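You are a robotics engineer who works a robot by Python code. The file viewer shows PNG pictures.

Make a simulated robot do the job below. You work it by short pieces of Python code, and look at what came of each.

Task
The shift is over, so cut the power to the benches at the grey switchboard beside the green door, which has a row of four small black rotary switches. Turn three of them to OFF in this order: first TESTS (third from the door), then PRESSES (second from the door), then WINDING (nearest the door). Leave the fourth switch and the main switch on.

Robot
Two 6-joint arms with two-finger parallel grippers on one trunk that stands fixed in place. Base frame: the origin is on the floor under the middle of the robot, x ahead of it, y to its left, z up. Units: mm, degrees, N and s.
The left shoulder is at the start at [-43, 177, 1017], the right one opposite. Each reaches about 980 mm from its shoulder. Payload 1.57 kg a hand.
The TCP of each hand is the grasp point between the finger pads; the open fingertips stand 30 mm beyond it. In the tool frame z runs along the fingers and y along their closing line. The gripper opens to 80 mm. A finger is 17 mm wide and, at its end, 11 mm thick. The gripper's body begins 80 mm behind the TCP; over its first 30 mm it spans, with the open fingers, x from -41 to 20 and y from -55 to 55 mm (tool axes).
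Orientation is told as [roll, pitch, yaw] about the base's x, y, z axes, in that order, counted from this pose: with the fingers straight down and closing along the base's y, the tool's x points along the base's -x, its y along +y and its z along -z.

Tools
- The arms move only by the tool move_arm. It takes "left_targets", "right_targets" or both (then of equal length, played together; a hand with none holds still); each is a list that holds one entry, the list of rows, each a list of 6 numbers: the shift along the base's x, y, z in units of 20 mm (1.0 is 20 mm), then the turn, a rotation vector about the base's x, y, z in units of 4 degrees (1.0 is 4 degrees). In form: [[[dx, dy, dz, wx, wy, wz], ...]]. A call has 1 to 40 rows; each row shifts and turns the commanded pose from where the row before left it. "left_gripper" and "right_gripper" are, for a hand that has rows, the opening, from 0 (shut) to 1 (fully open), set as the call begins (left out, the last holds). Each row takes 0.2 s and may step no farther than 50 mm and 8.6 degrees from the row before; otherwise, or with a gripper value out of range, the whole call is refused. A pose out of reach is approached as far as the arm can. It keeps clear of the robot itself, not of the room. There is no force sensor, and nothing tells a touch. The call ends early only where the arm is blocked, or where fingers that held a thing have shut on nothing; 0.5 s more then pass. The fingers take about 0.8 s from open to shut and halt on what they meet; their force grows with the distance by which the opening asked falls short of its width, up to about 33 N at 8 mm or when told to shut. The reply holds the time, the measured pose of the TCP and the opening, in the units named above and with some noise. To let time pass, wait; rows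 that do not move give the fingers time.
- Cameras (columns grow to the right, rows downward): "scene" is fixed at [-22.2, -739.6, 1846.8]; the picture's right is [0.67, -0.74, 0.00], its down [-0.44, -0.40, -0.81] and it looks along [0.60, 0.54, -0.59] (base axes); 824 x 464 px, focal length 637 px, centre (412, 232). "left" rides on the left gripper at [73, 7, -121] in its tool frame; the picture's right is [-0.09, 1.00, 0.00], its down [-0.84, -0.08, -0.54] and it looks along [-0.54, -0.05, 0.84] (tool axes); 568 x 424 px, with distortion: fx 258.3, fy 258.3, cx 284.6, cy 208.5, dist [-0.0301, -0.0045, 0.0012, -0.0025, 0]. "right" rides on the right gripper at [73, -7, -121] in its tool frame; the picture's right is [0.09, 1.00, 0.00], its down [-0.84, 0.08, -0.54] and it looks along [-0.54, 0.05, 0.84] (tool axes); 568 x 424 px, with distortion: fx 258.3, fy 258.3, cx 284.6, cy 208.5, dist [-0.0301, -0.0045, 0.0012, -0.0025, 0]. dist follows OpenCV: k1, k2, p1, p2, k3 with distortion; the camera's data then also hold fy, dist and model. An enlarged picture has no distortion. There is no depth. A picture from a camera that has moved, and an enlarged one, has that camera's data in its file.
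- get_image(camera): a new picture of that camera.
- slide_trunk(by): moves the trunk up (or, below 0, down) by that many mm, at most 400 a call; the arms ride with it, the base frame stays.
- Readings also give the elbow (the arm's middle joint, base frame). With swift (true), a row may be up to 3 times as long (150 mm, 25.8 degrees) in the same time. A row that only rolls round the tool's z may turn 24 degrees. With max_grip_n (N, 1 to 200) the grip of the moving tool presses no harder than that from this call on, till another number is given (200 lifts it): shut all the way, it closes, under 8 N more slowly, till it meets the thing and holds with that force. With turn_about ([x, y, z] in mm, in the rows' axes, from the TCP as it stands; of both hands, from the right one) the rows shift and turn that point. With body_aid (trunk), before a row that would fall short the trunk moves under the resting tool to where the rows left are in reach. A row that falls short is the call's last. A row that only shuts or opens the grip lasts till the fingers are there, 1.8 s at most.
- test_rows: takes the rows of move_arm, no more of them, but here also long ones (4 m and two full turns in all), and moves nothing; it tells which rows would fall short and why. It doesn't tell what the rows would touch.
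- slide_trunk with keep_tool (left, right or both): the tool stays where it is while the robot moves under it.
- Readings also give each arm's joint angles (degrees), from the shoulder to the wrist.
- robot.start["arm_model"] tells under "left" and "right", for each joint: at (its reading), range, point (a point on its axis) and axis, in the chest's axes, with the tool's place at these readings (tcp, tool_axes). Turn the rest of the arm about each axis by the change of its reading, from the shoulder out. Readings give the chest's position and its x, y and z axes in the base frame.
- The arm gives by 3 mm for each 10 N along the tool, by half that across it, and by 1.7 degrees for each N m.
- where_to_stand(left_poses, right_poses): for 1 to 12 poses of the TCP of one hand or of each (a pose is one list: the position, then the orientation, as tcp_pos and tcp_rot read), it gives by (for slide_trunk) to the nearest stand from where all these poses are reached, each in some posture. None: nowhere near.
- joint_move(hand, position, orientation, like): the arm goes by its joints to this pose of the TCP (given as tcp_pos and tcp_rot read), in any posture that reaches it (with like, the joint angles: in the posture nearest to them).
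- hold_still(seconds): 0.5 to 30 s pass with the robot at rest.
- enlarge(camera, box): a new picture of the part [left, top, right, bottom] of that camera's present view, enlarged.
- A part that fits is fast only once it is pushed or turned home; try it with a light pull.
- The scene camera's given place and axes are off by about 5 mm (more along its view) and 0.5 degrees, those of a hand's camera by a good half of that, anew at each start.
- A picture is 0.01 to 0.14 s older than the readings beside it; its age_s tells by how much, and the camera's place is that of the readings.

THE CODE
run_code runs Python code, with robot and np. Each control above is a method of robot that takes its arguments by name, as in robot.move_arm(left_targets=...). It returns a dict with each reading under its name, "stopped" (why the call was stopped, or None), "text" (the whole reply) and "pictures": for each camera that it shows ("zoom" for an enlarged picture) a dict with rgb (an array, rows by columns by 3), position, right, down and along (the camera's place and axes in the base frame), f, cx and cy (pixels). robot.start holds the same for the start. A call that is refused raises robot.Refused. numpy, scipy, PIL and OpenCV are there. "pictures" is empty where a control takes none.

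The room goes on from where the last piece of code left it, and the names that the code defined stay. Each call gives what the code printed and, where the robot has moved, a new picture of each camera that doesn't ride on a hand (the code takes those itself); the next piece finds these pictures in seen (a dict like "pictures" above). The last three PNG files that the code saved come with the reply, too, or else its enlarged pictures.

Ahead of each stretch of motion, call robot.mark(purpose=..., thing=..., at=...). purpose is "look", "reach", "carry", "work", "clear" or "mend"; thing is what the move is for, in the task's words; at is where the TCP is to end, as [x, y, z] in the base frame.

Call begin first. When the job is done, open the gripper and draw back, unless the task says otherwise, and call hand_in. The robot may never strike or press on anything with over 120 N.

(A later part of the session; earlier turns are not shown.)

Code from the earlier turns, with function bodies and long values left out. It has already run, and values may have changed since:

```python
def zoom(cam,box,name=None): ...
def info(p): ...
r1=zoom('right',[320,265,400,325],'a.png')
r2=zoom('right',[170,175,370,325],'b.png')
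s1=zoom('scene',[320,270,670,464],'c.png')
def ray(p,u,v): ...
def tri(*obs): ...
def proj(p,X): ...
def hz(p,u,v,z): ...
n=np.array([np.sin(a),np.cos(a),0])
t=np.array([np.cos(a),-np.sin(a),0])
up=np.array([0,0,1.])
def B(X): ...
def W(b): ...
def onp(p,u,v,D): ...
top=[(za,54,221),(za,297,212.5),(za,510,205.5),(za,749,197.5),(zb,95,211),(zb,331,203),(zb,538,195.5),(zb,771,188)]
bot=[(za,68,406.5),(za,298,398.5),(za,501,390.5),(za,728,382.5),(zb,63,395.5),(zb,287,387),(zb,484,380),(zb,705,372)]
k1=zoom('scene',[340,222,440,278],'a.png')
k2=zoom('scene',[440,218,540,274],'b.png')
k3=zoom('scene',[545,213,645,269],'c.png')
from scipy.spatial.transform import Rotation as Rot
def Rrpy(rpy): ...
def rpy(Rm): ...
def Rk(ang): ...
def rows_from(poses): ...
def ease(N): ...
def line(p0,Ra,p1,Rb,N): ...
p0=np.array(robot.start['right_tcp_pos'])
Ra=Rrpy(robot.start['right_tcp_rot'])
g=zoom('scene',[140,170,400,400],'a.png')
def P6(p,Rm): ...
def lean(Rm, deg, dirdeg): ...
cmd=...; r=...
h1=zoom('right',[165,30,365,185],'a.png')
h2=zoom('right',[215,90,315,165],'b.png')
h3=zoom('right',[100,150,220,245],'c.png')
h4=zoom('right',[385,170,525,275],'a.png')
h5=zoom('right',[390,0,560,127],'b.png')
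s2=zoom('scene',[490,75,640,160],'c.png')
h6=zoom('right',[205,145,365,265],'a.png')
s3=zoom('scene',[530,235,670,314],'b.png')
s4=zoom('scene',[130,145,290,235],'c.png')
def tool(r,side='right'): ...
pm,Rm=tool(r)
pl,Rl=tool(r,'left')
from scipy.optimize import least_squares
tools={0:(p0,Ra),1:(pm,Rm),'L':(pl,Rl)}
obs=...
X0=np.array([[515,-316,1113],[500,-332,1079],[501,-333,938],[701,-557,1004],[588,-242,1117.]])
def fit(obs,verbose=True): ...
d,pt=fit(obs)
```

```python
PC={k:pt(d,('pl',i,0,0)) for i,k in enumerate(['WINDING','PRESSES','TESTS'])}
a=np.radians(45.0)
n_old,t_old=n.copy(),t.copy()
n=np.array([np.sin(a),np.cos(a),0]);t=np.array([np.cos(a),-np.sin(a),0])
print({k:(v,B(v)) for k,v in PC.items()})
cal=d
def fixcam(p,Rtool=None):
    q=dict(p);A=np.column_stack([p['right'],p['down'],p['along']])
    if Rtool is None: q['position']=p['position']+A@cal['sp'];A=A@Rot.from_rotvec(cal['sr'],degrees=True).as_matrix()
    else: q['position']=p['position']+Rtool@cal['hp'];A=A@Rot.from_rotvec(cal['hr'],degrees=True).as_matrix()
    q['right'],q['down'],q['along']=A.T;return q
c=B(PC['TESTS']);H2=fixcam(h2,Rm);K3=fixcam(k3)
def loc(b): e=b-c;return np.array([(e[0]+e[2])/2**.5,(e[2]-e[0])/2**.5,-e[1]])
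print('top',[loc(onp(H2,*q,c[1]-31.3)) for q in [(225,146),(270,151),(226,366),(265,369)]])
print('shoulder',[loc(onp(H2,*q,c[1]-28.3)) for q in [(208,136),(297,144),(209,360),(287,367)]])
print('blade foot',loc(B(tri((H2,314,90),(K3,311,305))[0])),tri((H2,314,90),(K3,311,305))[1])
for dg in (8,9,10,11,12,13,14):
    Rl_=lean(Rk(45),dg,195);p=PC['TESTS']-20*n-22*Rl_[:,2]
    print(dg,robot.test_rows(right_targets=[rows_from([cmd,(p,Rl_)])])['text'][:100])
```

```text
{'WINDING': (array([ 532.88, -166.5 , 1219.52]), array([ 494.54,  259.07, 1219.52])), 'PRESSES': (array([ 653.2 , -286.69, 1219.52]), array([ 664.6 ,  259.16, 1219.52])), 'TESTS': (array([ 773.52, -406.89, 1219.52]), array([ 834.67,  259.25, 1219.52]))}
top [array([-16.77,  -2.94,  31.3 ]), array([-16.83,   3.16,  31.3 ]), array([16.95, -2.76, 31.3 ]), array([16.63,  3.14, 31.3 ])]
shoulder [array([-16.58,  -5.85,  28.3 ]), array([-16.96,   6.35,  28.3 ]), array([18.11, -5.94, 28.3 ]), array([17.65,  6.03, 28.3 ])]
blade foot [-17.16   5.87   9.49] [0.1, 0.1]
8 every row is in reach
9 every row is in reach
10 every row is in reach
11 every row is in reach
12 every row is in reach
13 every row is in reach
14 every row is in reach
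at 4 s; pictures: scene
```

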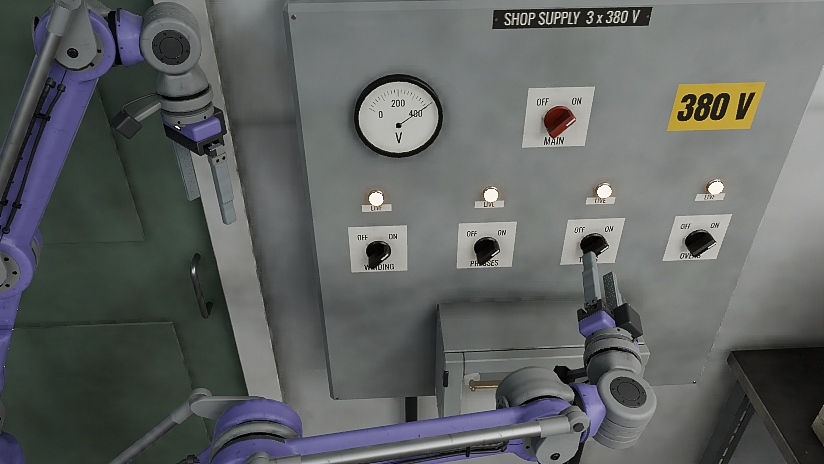

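```python
Rt=lean(Rk(45),11,195)
Ct=PC['TESTS']-21.5*n
Gt=Ct-23*Rt[:,2]
def sm(s): s=np.clip(s,0,1);return s*s*(3-2*s)
def approach(p0,Ra,p1,Rb,N):
    z=Rb[:,2];dv=p1-p0;ax=z*(dv@z);la=dv-ax;rv=Rot.from_matrix(Rb@Ra.T).as_rotvec()
    return [(p0+ax*sm(s)+la*sm(s/0.7),Rot.from_rotvec(rv*sm(s/0.7)).as_matrix()@Ra) for s in np.linspace(0,1,N+1)]
def state(r,k):
    p,Rr=tool(r);x=-Rr[:,0]
    print('t',r['t'],'stopped',r['stopped'],'tip rel',B(p+30*Rr[:,2])-B(PC[k]),'mid rel',B(p+23*Rr[:,2])-B(PC[k]),'ang',round(np.degrees(np.arctan2(x@t,x[2])),1),'z',B(Rr[:,2]),'open',r['right_opening'],r['right_joint angles'],r['trunk travel left (down, up)'])
robot.mark(purpose='reach',thing='TESTS switch',at=[float(v) for v in Gt])
r=robot.move_arm(right_targets=[rows_from(approach(pm,Rm,Gt,Rt,7))]);state(r,'TESTS');print(Gt,r['right_tcp_pos'],rpy(Rt),r['right_tcp_rot'])
h7=zoom('right',[195,115,375,250],'a.png');s5=zoom('scene',[530,205,670,284],'b.png')
```

```text
t 5.7 stopped None tip rel [  0.02 -15.42   0.78] mid rel [ -1.27 -22.29   0.38] ang 44.2 z [0.18 0.98 0.06] open 40.1 [33.7, 53.9, 0.0, 79.6, 99.5, 68.8, -52.4] [-297.0, 31.0]
[ 739.35 -435.06 1218.39] [737.9, -434.7, 1218.6] [ 93.98 -44.67 -58.44] [94.6, -44.9, -58.9]
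at 6 s; pictures: scene, a.png, b.png
```

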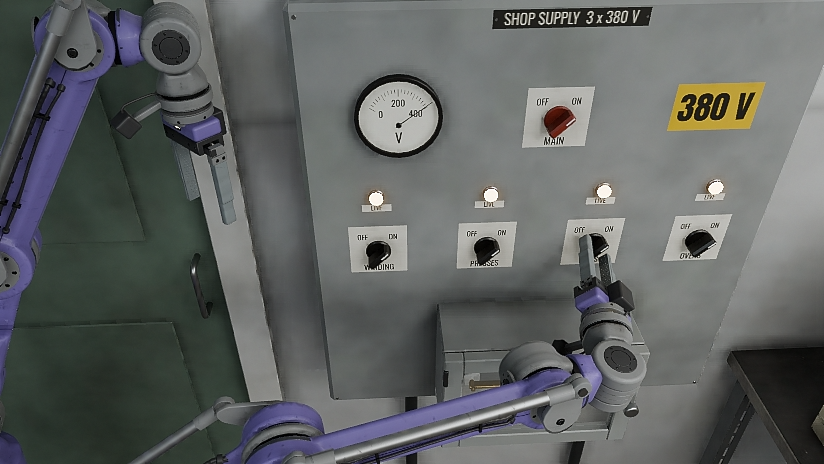

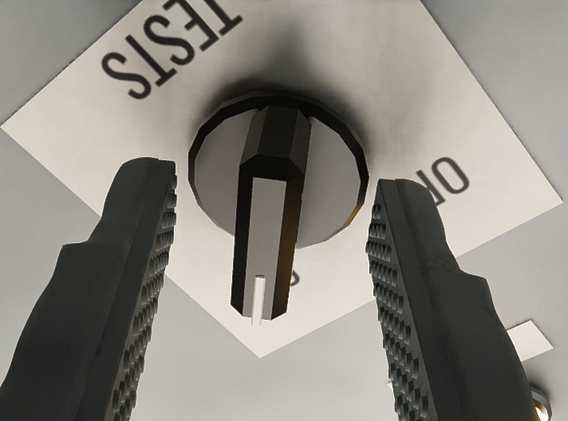

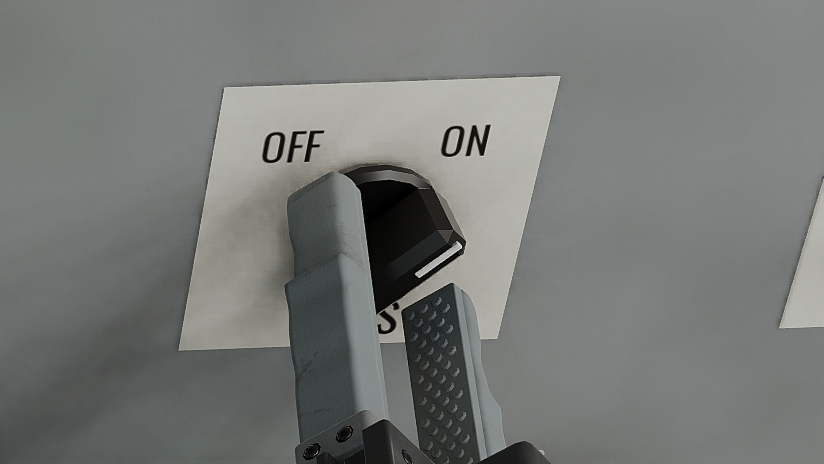

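```python
pg,Rg=tool(r)
Hc=fixcam(h7,Rg)
print('check plate',[onp(Hc,*q,B(PC['TESTS'])[1])-B(PC['TESTS']) for q in [(563,202),(260,358),(0,126)]])
robot.mark(purpose='work',thing='TESTS switch',at=[float(v) for v in Gt])
r=robot.move_arm(right_targets=[[[0]*6]],right_gripper=0,max_grip_n=25);state(r,'TESTS')
def roll(z,deg,N=10):
    return [[0,0,0]+[float(v) for v in z*deg*ds/4] for ds in np.diff(ease(N))]
if 8<r['right_opening']<18:
    try: r=robot.move_arm(right_targets=[roll(Rg[:,2],-90)])
    except robot.Refused as e:
        print(e);r=robot.move_arm(right_targets=[roll(Rg[:,2],-90,16)])
    state(r,'TESTS')
h8=zoom('right',[195,115,375,250],'a.png');s6=zoom('scene',[500,170,710,288],'b.png')
```

```text
check plate [array([-45.85,   0.  ,  44.84]), array([43.78,  0.  , 45.32]), array([ 43.62,   0.  , -44.53])]
t 7.3 stopped None tip rel [  0.76 -16.11  -0.3 ] mid rel [ -0.51 -22.98  -0.73] ang 44.3 z [0.18 0.98 0.06] open 13.0 [33.8, 54.1, 0.0, 79.6, 99.7, 69.1, -52.5] [-297.0, 31.0]
t 9.7 stopped None tip rel [  2.35 -16.28   1.07] mid rel [  1.04 -23.14   0.67] ang -44.4 z [0.19 0.98 0.06] open 14.7 [33.8, 53.8, 0.0, 79.5, 99.4, 68.7, -141.9] [-297.0, 31.0]
at 10 s; pictures: scene, a.png, b.png
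```

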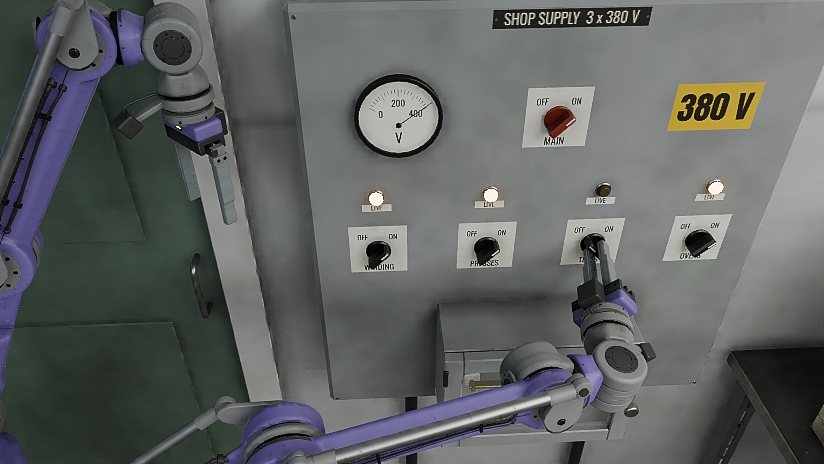

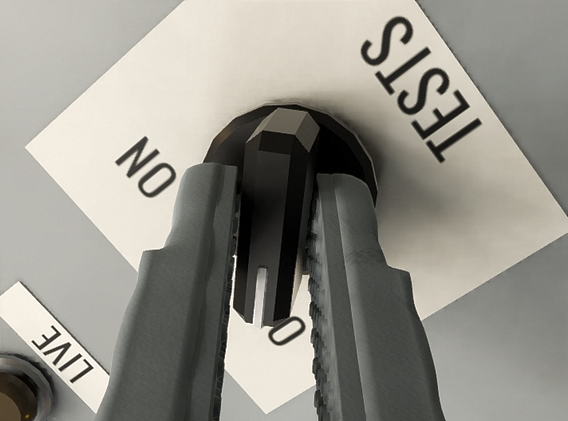

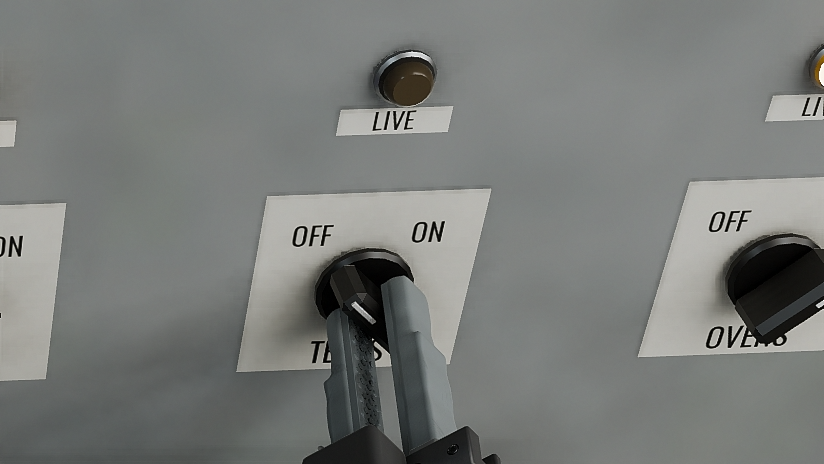

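```python
def release(k,back=35):
    global r
    p,Rr=tool(r);q=p-back*Rr[:,2]
    robot.mark(purpose='clear',thing=k+' switch',at=[float(v) for v in q])
    r=robot.move_arm(right_targets=[[[0]*6]*2+rows_from(line(p,Rr,q,Rr,4))],right_gripper=0.5);state(r,k)
def hop(p0,Ra,p1,Rb):
    v=np.array([.25,.6,.9,1,1,1,1,1,1,1,.9,.7,.45,.2]);sl=np.r_[0,np.cumsum(v)/v.sum(),1,1,1,1]
    sa=sm((np.arange(19)-10)/8)
    dv=p1-p0;ax=n*(dv@n);la=dv-ax;rv=Rot.from_matrix(Rb@Ra.T).as_rotvec()
    return [(p0+ax*b+la*a_,Rot.from_rotvec(rv*a_).as_matrix()@Ra) for a_,b in zip(sl,sa)]
release('TESTS')
s7=zoom('scene',[545,213,645,269],'c.png')
Gp=PC['PRESSES']-43.5*n-0.5*t
path=hop(*tool(r),Gp,Rk(45));rows=rows_from(path)
print(np.linalg.norm(np.array(rows)[:,3:],axis=1).max()*4)
tx=robot.test_rows(right_targets=[rows+roll(n,-90,2)])['text'];print(tx)
if tx.startswith('every') and r['stopped'] is None and r['right_opening']>35:
    robot.mark(purpose='reach',thing='PRESSES switch',at=[float(v) for v in Gp])
    r=robot.move_arm(right_targets=[rows]);state(r,'PRESSES')
    h9=zoom('right',[185,110,385,260],'a.png');s8=zoom('scene',[430,170,640,288],'b.png')
```

```text
t 11.7 stopped None tip rel [ -7.32 -50.91  -0.05] mid rel [ -8.62 -57.78  -0.44] ang -45.0 z [0.18 0.98 0.06] open 40.2 [36.5, 49.2, 0.0, 84.5, 99.3, 71.4, -141.9] [-297.0, 31.0]
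8.267756802196768
every row is in reach
t 15.6 stopped None tip rel [ -0.02 -12.01   0.29] mid rel [ -0.01 -19.01   0.34] ang 45.0 z [-0.    1.   -0.01] open 40.2 [31.5, 26.5, 0.0, 97.8, 94.5, 76.7, -50.8] [-297.0, 31.0]
at 16 s; pictures: scene, c.png, a.png, b.png
```

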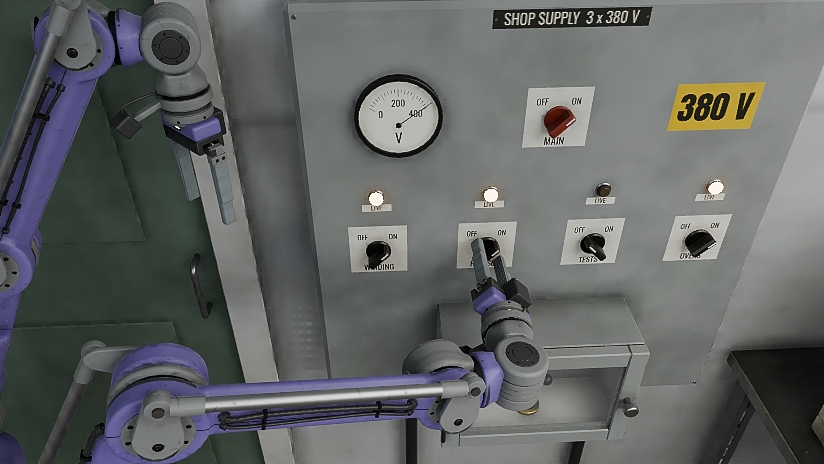

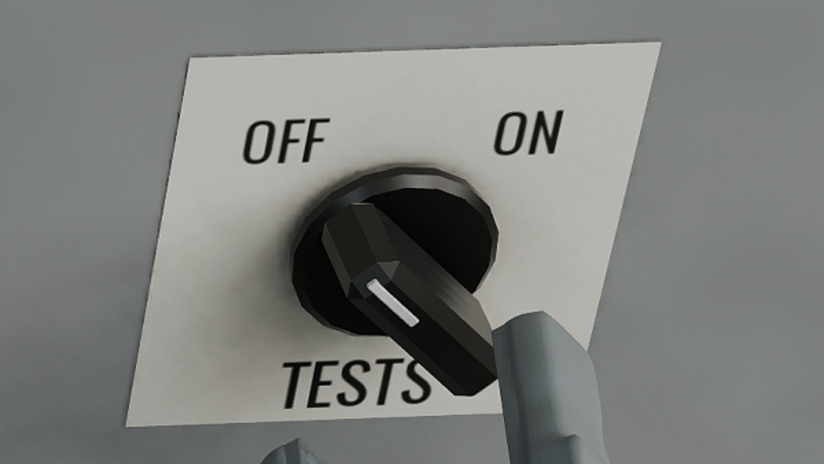

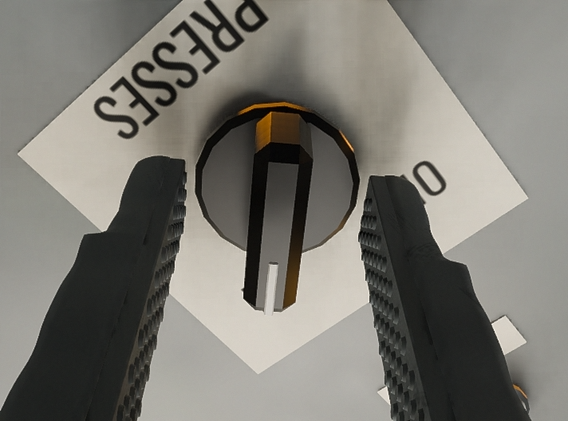

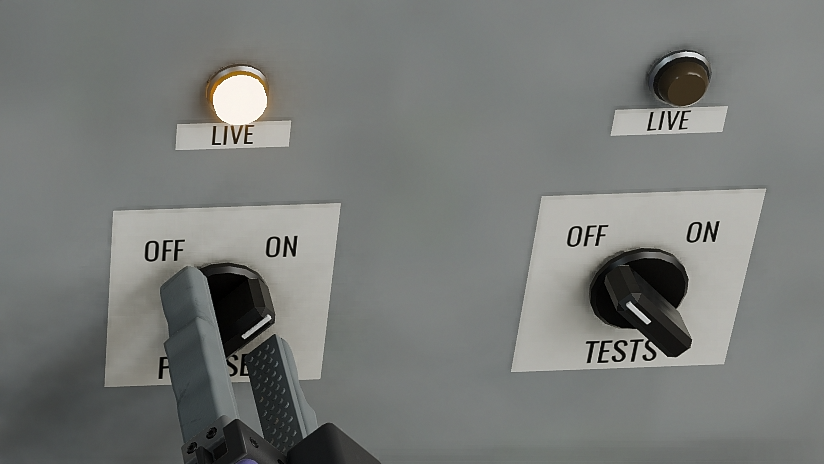

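```python
def pointer(p,ui,uo):
    q=fixcam(p);D=B(PC['TESTS'])[1]-31.8;e=onp(q,*uo,D)-onp(q,*ui,D);return round(np.degrees(np.arctan2(e[0],e[2])),1)
print('TESTS pointer',pointer(s7,(414,323),(371,283)))
def turn(k):
    global r
    pg,Rg=tool(r)
    robot.mark(purpose='work',thing=k+' switch',at=[float(v) for v in pg])
    r=robot.move_arm(right_targets=[[[0]*6]],right_gripper=0,max_grip_n=25);state(r,k)
    if 8<r['right_opening']<18:
        try: r=robot.move_arm(right_targets=[roll(n,-90)])
        except robot.Refused as e:
            print(e);r=robot.move_arm(right_targets=[roll(n,-90,16)])
        state(r,k)
turn('PRESSES')
h10=zoom('right',[185,110,385,260],'a.png');s9=zoom('scene',[430,170,640,288],'b.png')
```

```text
TESTS pointer -44.6
t 17.4 stopped None tip rel [ -0.73 -12.01   0.2 ] mid rel [ -0.72 -19.01   0.22] ang 45.0 z [-0.  1. -0.] open 11.9 [31.5, 26.5, 0.0, 98.0, 94.7, 76.8, -50.9] [-297.0, 31.0]
t 19.7 stopped None tip rel [ -0.06 -11.94   0.21] mid rel [ -0.1  -18.94   0.21] ang -44.9 z [0. 1. 0.] open 11.9 [31.5, 26.4, 0.0, 98.2, 95.0, 76.7, -140.8] [-297.0, 31.0]
at 20 s; pictures: scene, a.png, b.png
```

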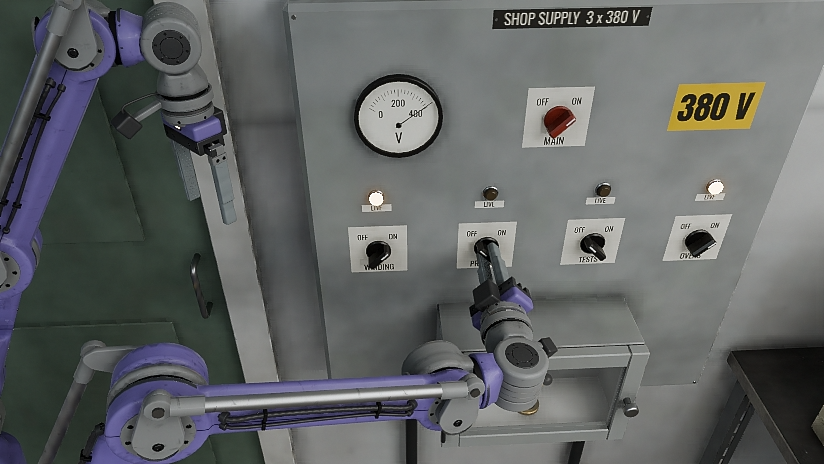

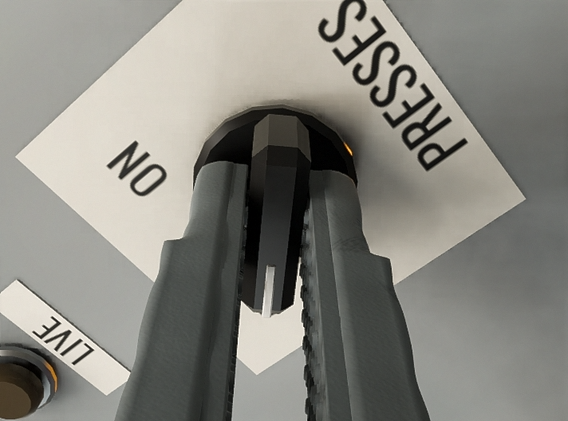

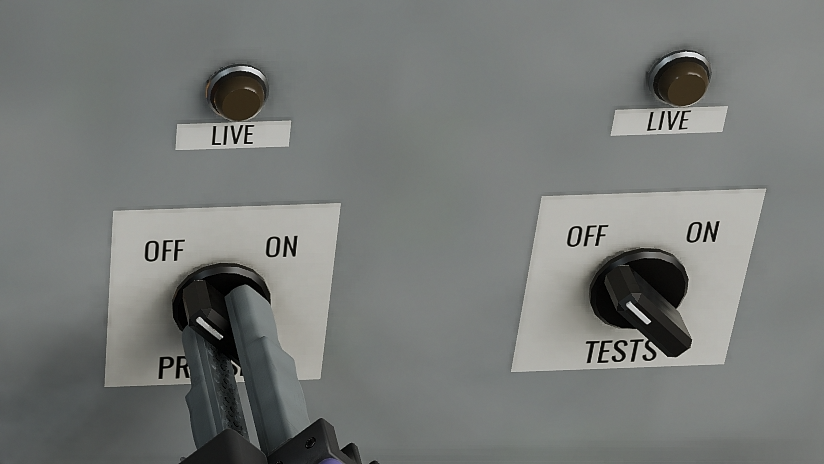

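```python
release('PRESSES',38)
Gw=PC['WINDING']-44*n-0.3*t
rows=rows_from(hop(*tool(r),Gw,Rk(45)))
tx=robot.test_rows(right_targets=[rows+roll(n,-90,2)])['text'];print(tx)
if tx.startswith('every') and r['stopped'] is None and r['right_opening']>35:
    robot.mark(purpose='reach',thing='WINDING switch',at=[float(v) for v in Gw])
    r=robot.move_arm(right_targets=[rows]);state(r,'WINDING')
    h11=zoom('right',[185,110,385,260],'a.png');s10=zoom('scene',[325,170,535,288],'b.png')
```

```text
t 21.7 stopped None tip rel [  0.57 -50.76  -0.59] mid rel [  0.54 -57.76  -0.59] ang -44.9 z [0. 1. 0.] open 40.0 [35.2, 25.3, 0.0, 99.5, 94.9, 80.4, -140.5] [-297.0, 31.0]
every row is in reach
t 25.5 stopped None tip rel [ -1.31 -14.18  -0.74] mid rel [ -1.31 -21.18  -0.78] ang 44.7 z [0.   1.   0.01] open 40.0 [25.9, 0.0, 0.0, 107.8, 95.4, 71.1, -51.9] [-297.0, 31.0]
at 25 s; pictures: scene, a.png, b.png
```

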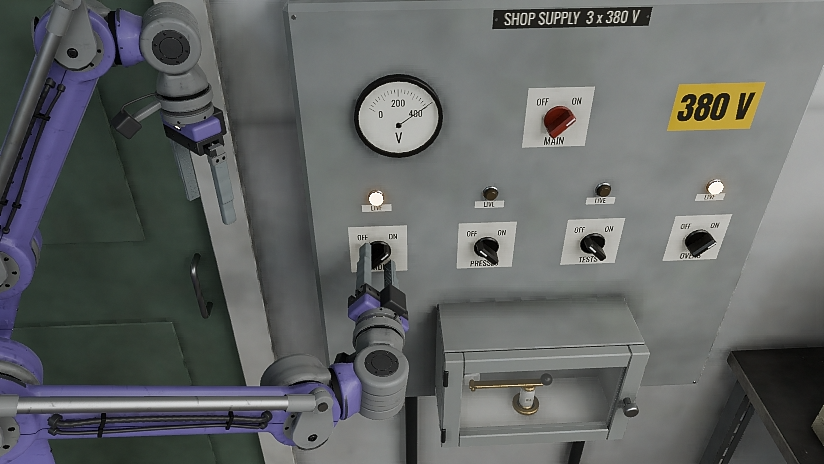

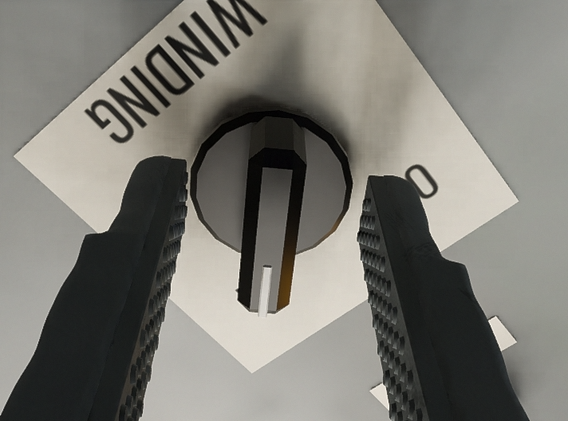

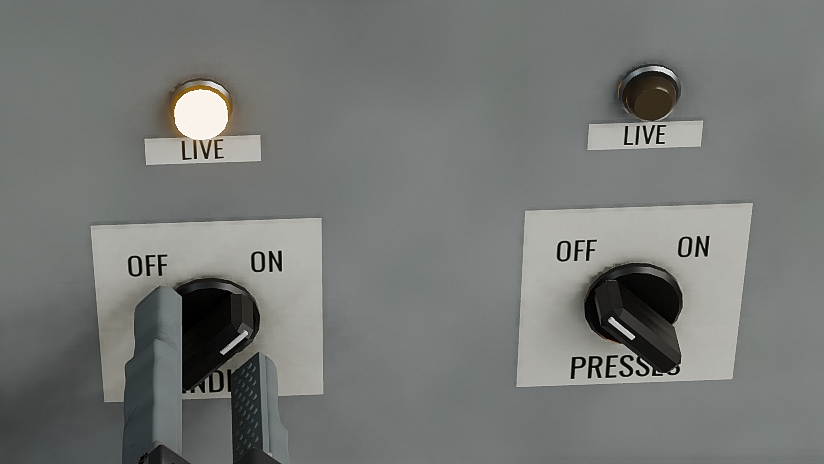

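```python
turn('WINDING')
h12=zoom('right',[185,110,385,260],'a.png');s11=zoom('scene',[325,170,535,288],'b.png')
```

```text
t 27.5 stopped None tip rel [ -0.75 -14.11  -1.25] mid rel [ -0.77 -21.11  -1.27] ang 45.1 z [0. 1. 0.] open 11.7 [25.9, -0.1, 0.0, 107.7, 95.2, 71.0, -51.5] [-297.0, 31.0]
t 29.8 stopped None tip rel [  1.4  -13.76  -1.23] mid rel [  1.39 -20.76  -1.21] ang -44.9 z [ 0.  1. -0.] open 11.7 [26.0, 0.0, 0.0, 107.4, 94.9, 71.0, -141.4] [-297.0, 31.0]
at 30 s; pictures: scene, a.png, b.png
```

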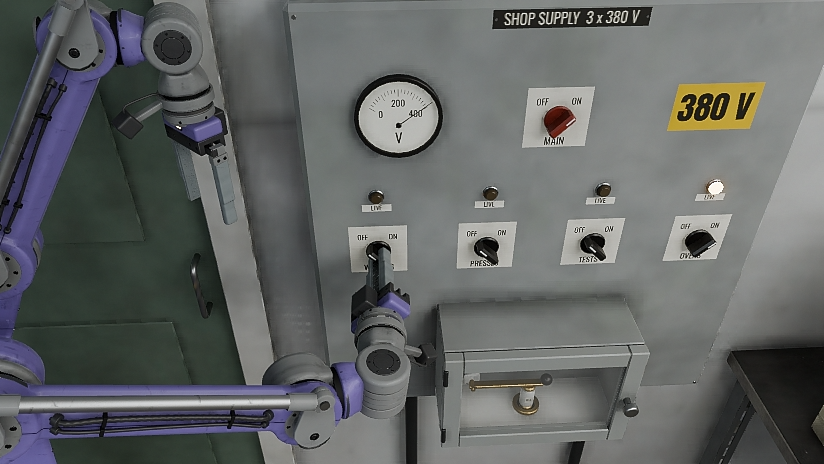

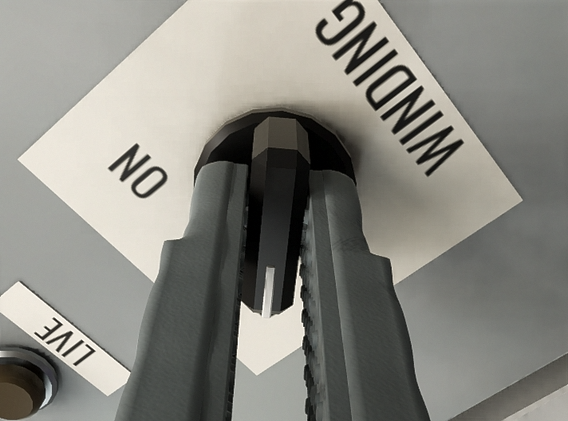

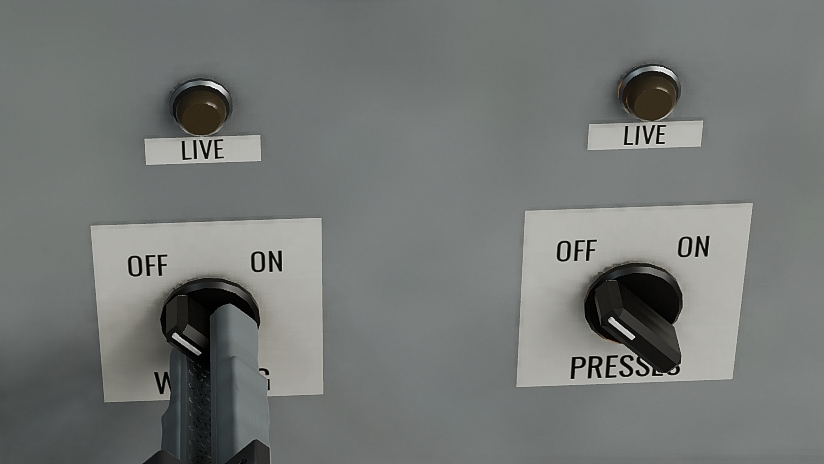

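```python
p,Rr=tool(r);q=p-150*n
rows=[[0]*6]*2+rows_from(line(p,Rr,q,Rr,8))
tx=robot.test_rows(right_targets=[rows])['text'];print(tx)
if tx.startswith('every'):
    robot.mark(purpose='clear',thing='WINDING switch',at=[float(v) for v in q])
    r=robot.move_arm(right_targets=[rows],right_gripper=1.0);state(r,'WINDING')
f1=zoom('scene',[335,175,535,285],'a.png');f2=zoom('scene',[545,170,745,280],'b.png');f3=zoom('scene',[340,40,640,190],'c.png')
```

```text
every row is in reach
t 33.5 stopped None tip rel [  -1.32 -164.94    1.79] mid rel [  -1.32 -171.94    1.76] ang -45.1 z [0. 1. 0.] open 79.8 [47.7, -3.0, 0.0, 109.8, 95.0, 92.8, -139.7] [-297.0, 31.0]
at 34 s; pictures: scene, a.png, b.png, c.png
```

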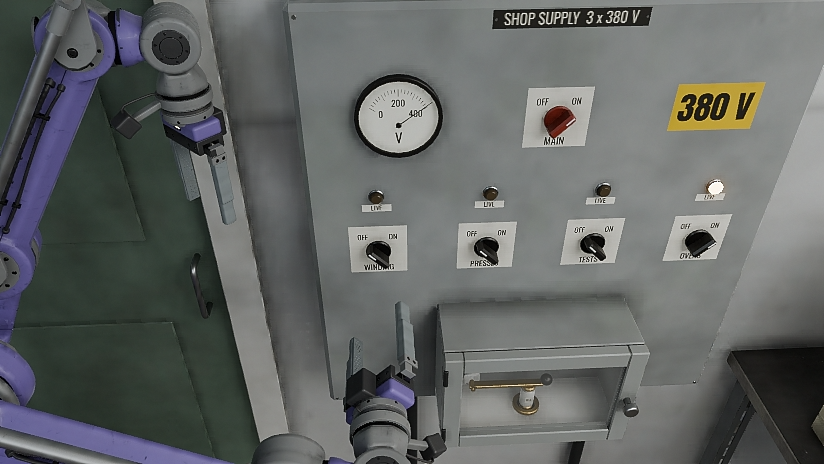

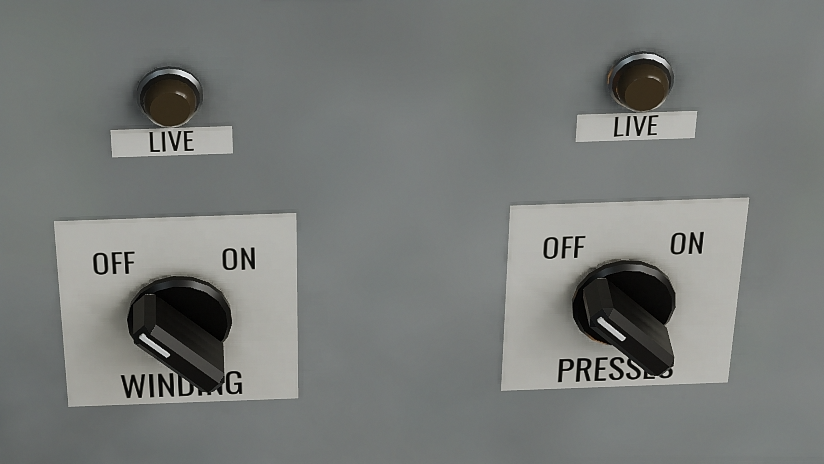

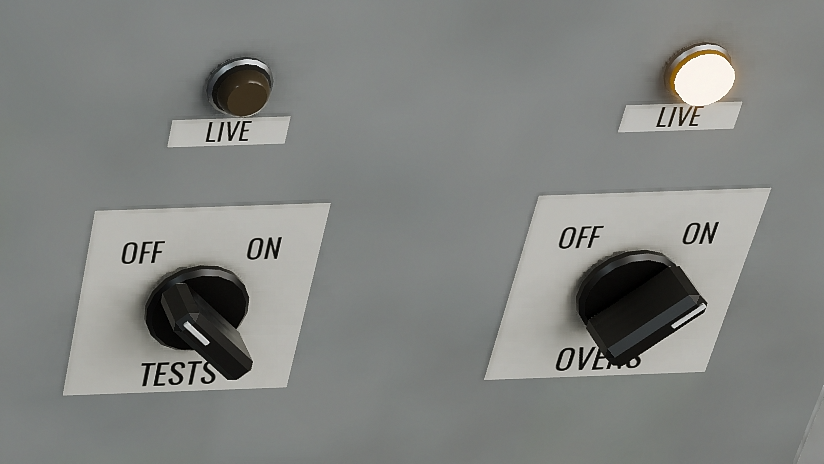

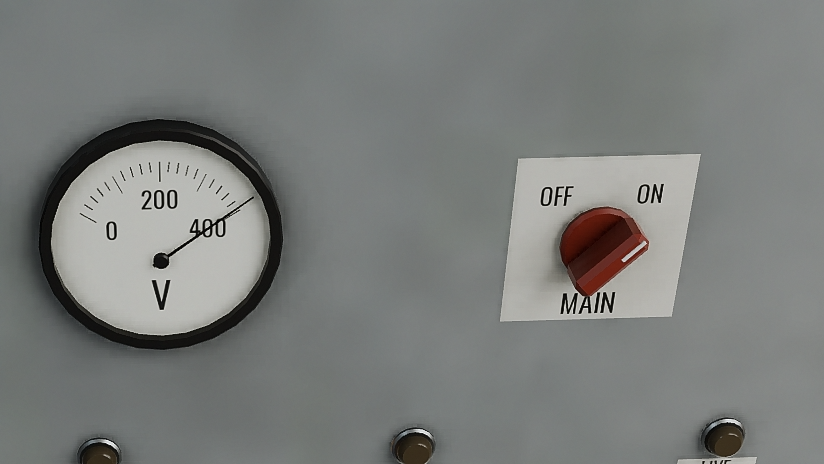

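Request:
hand_in()

```text
Handed in.
```

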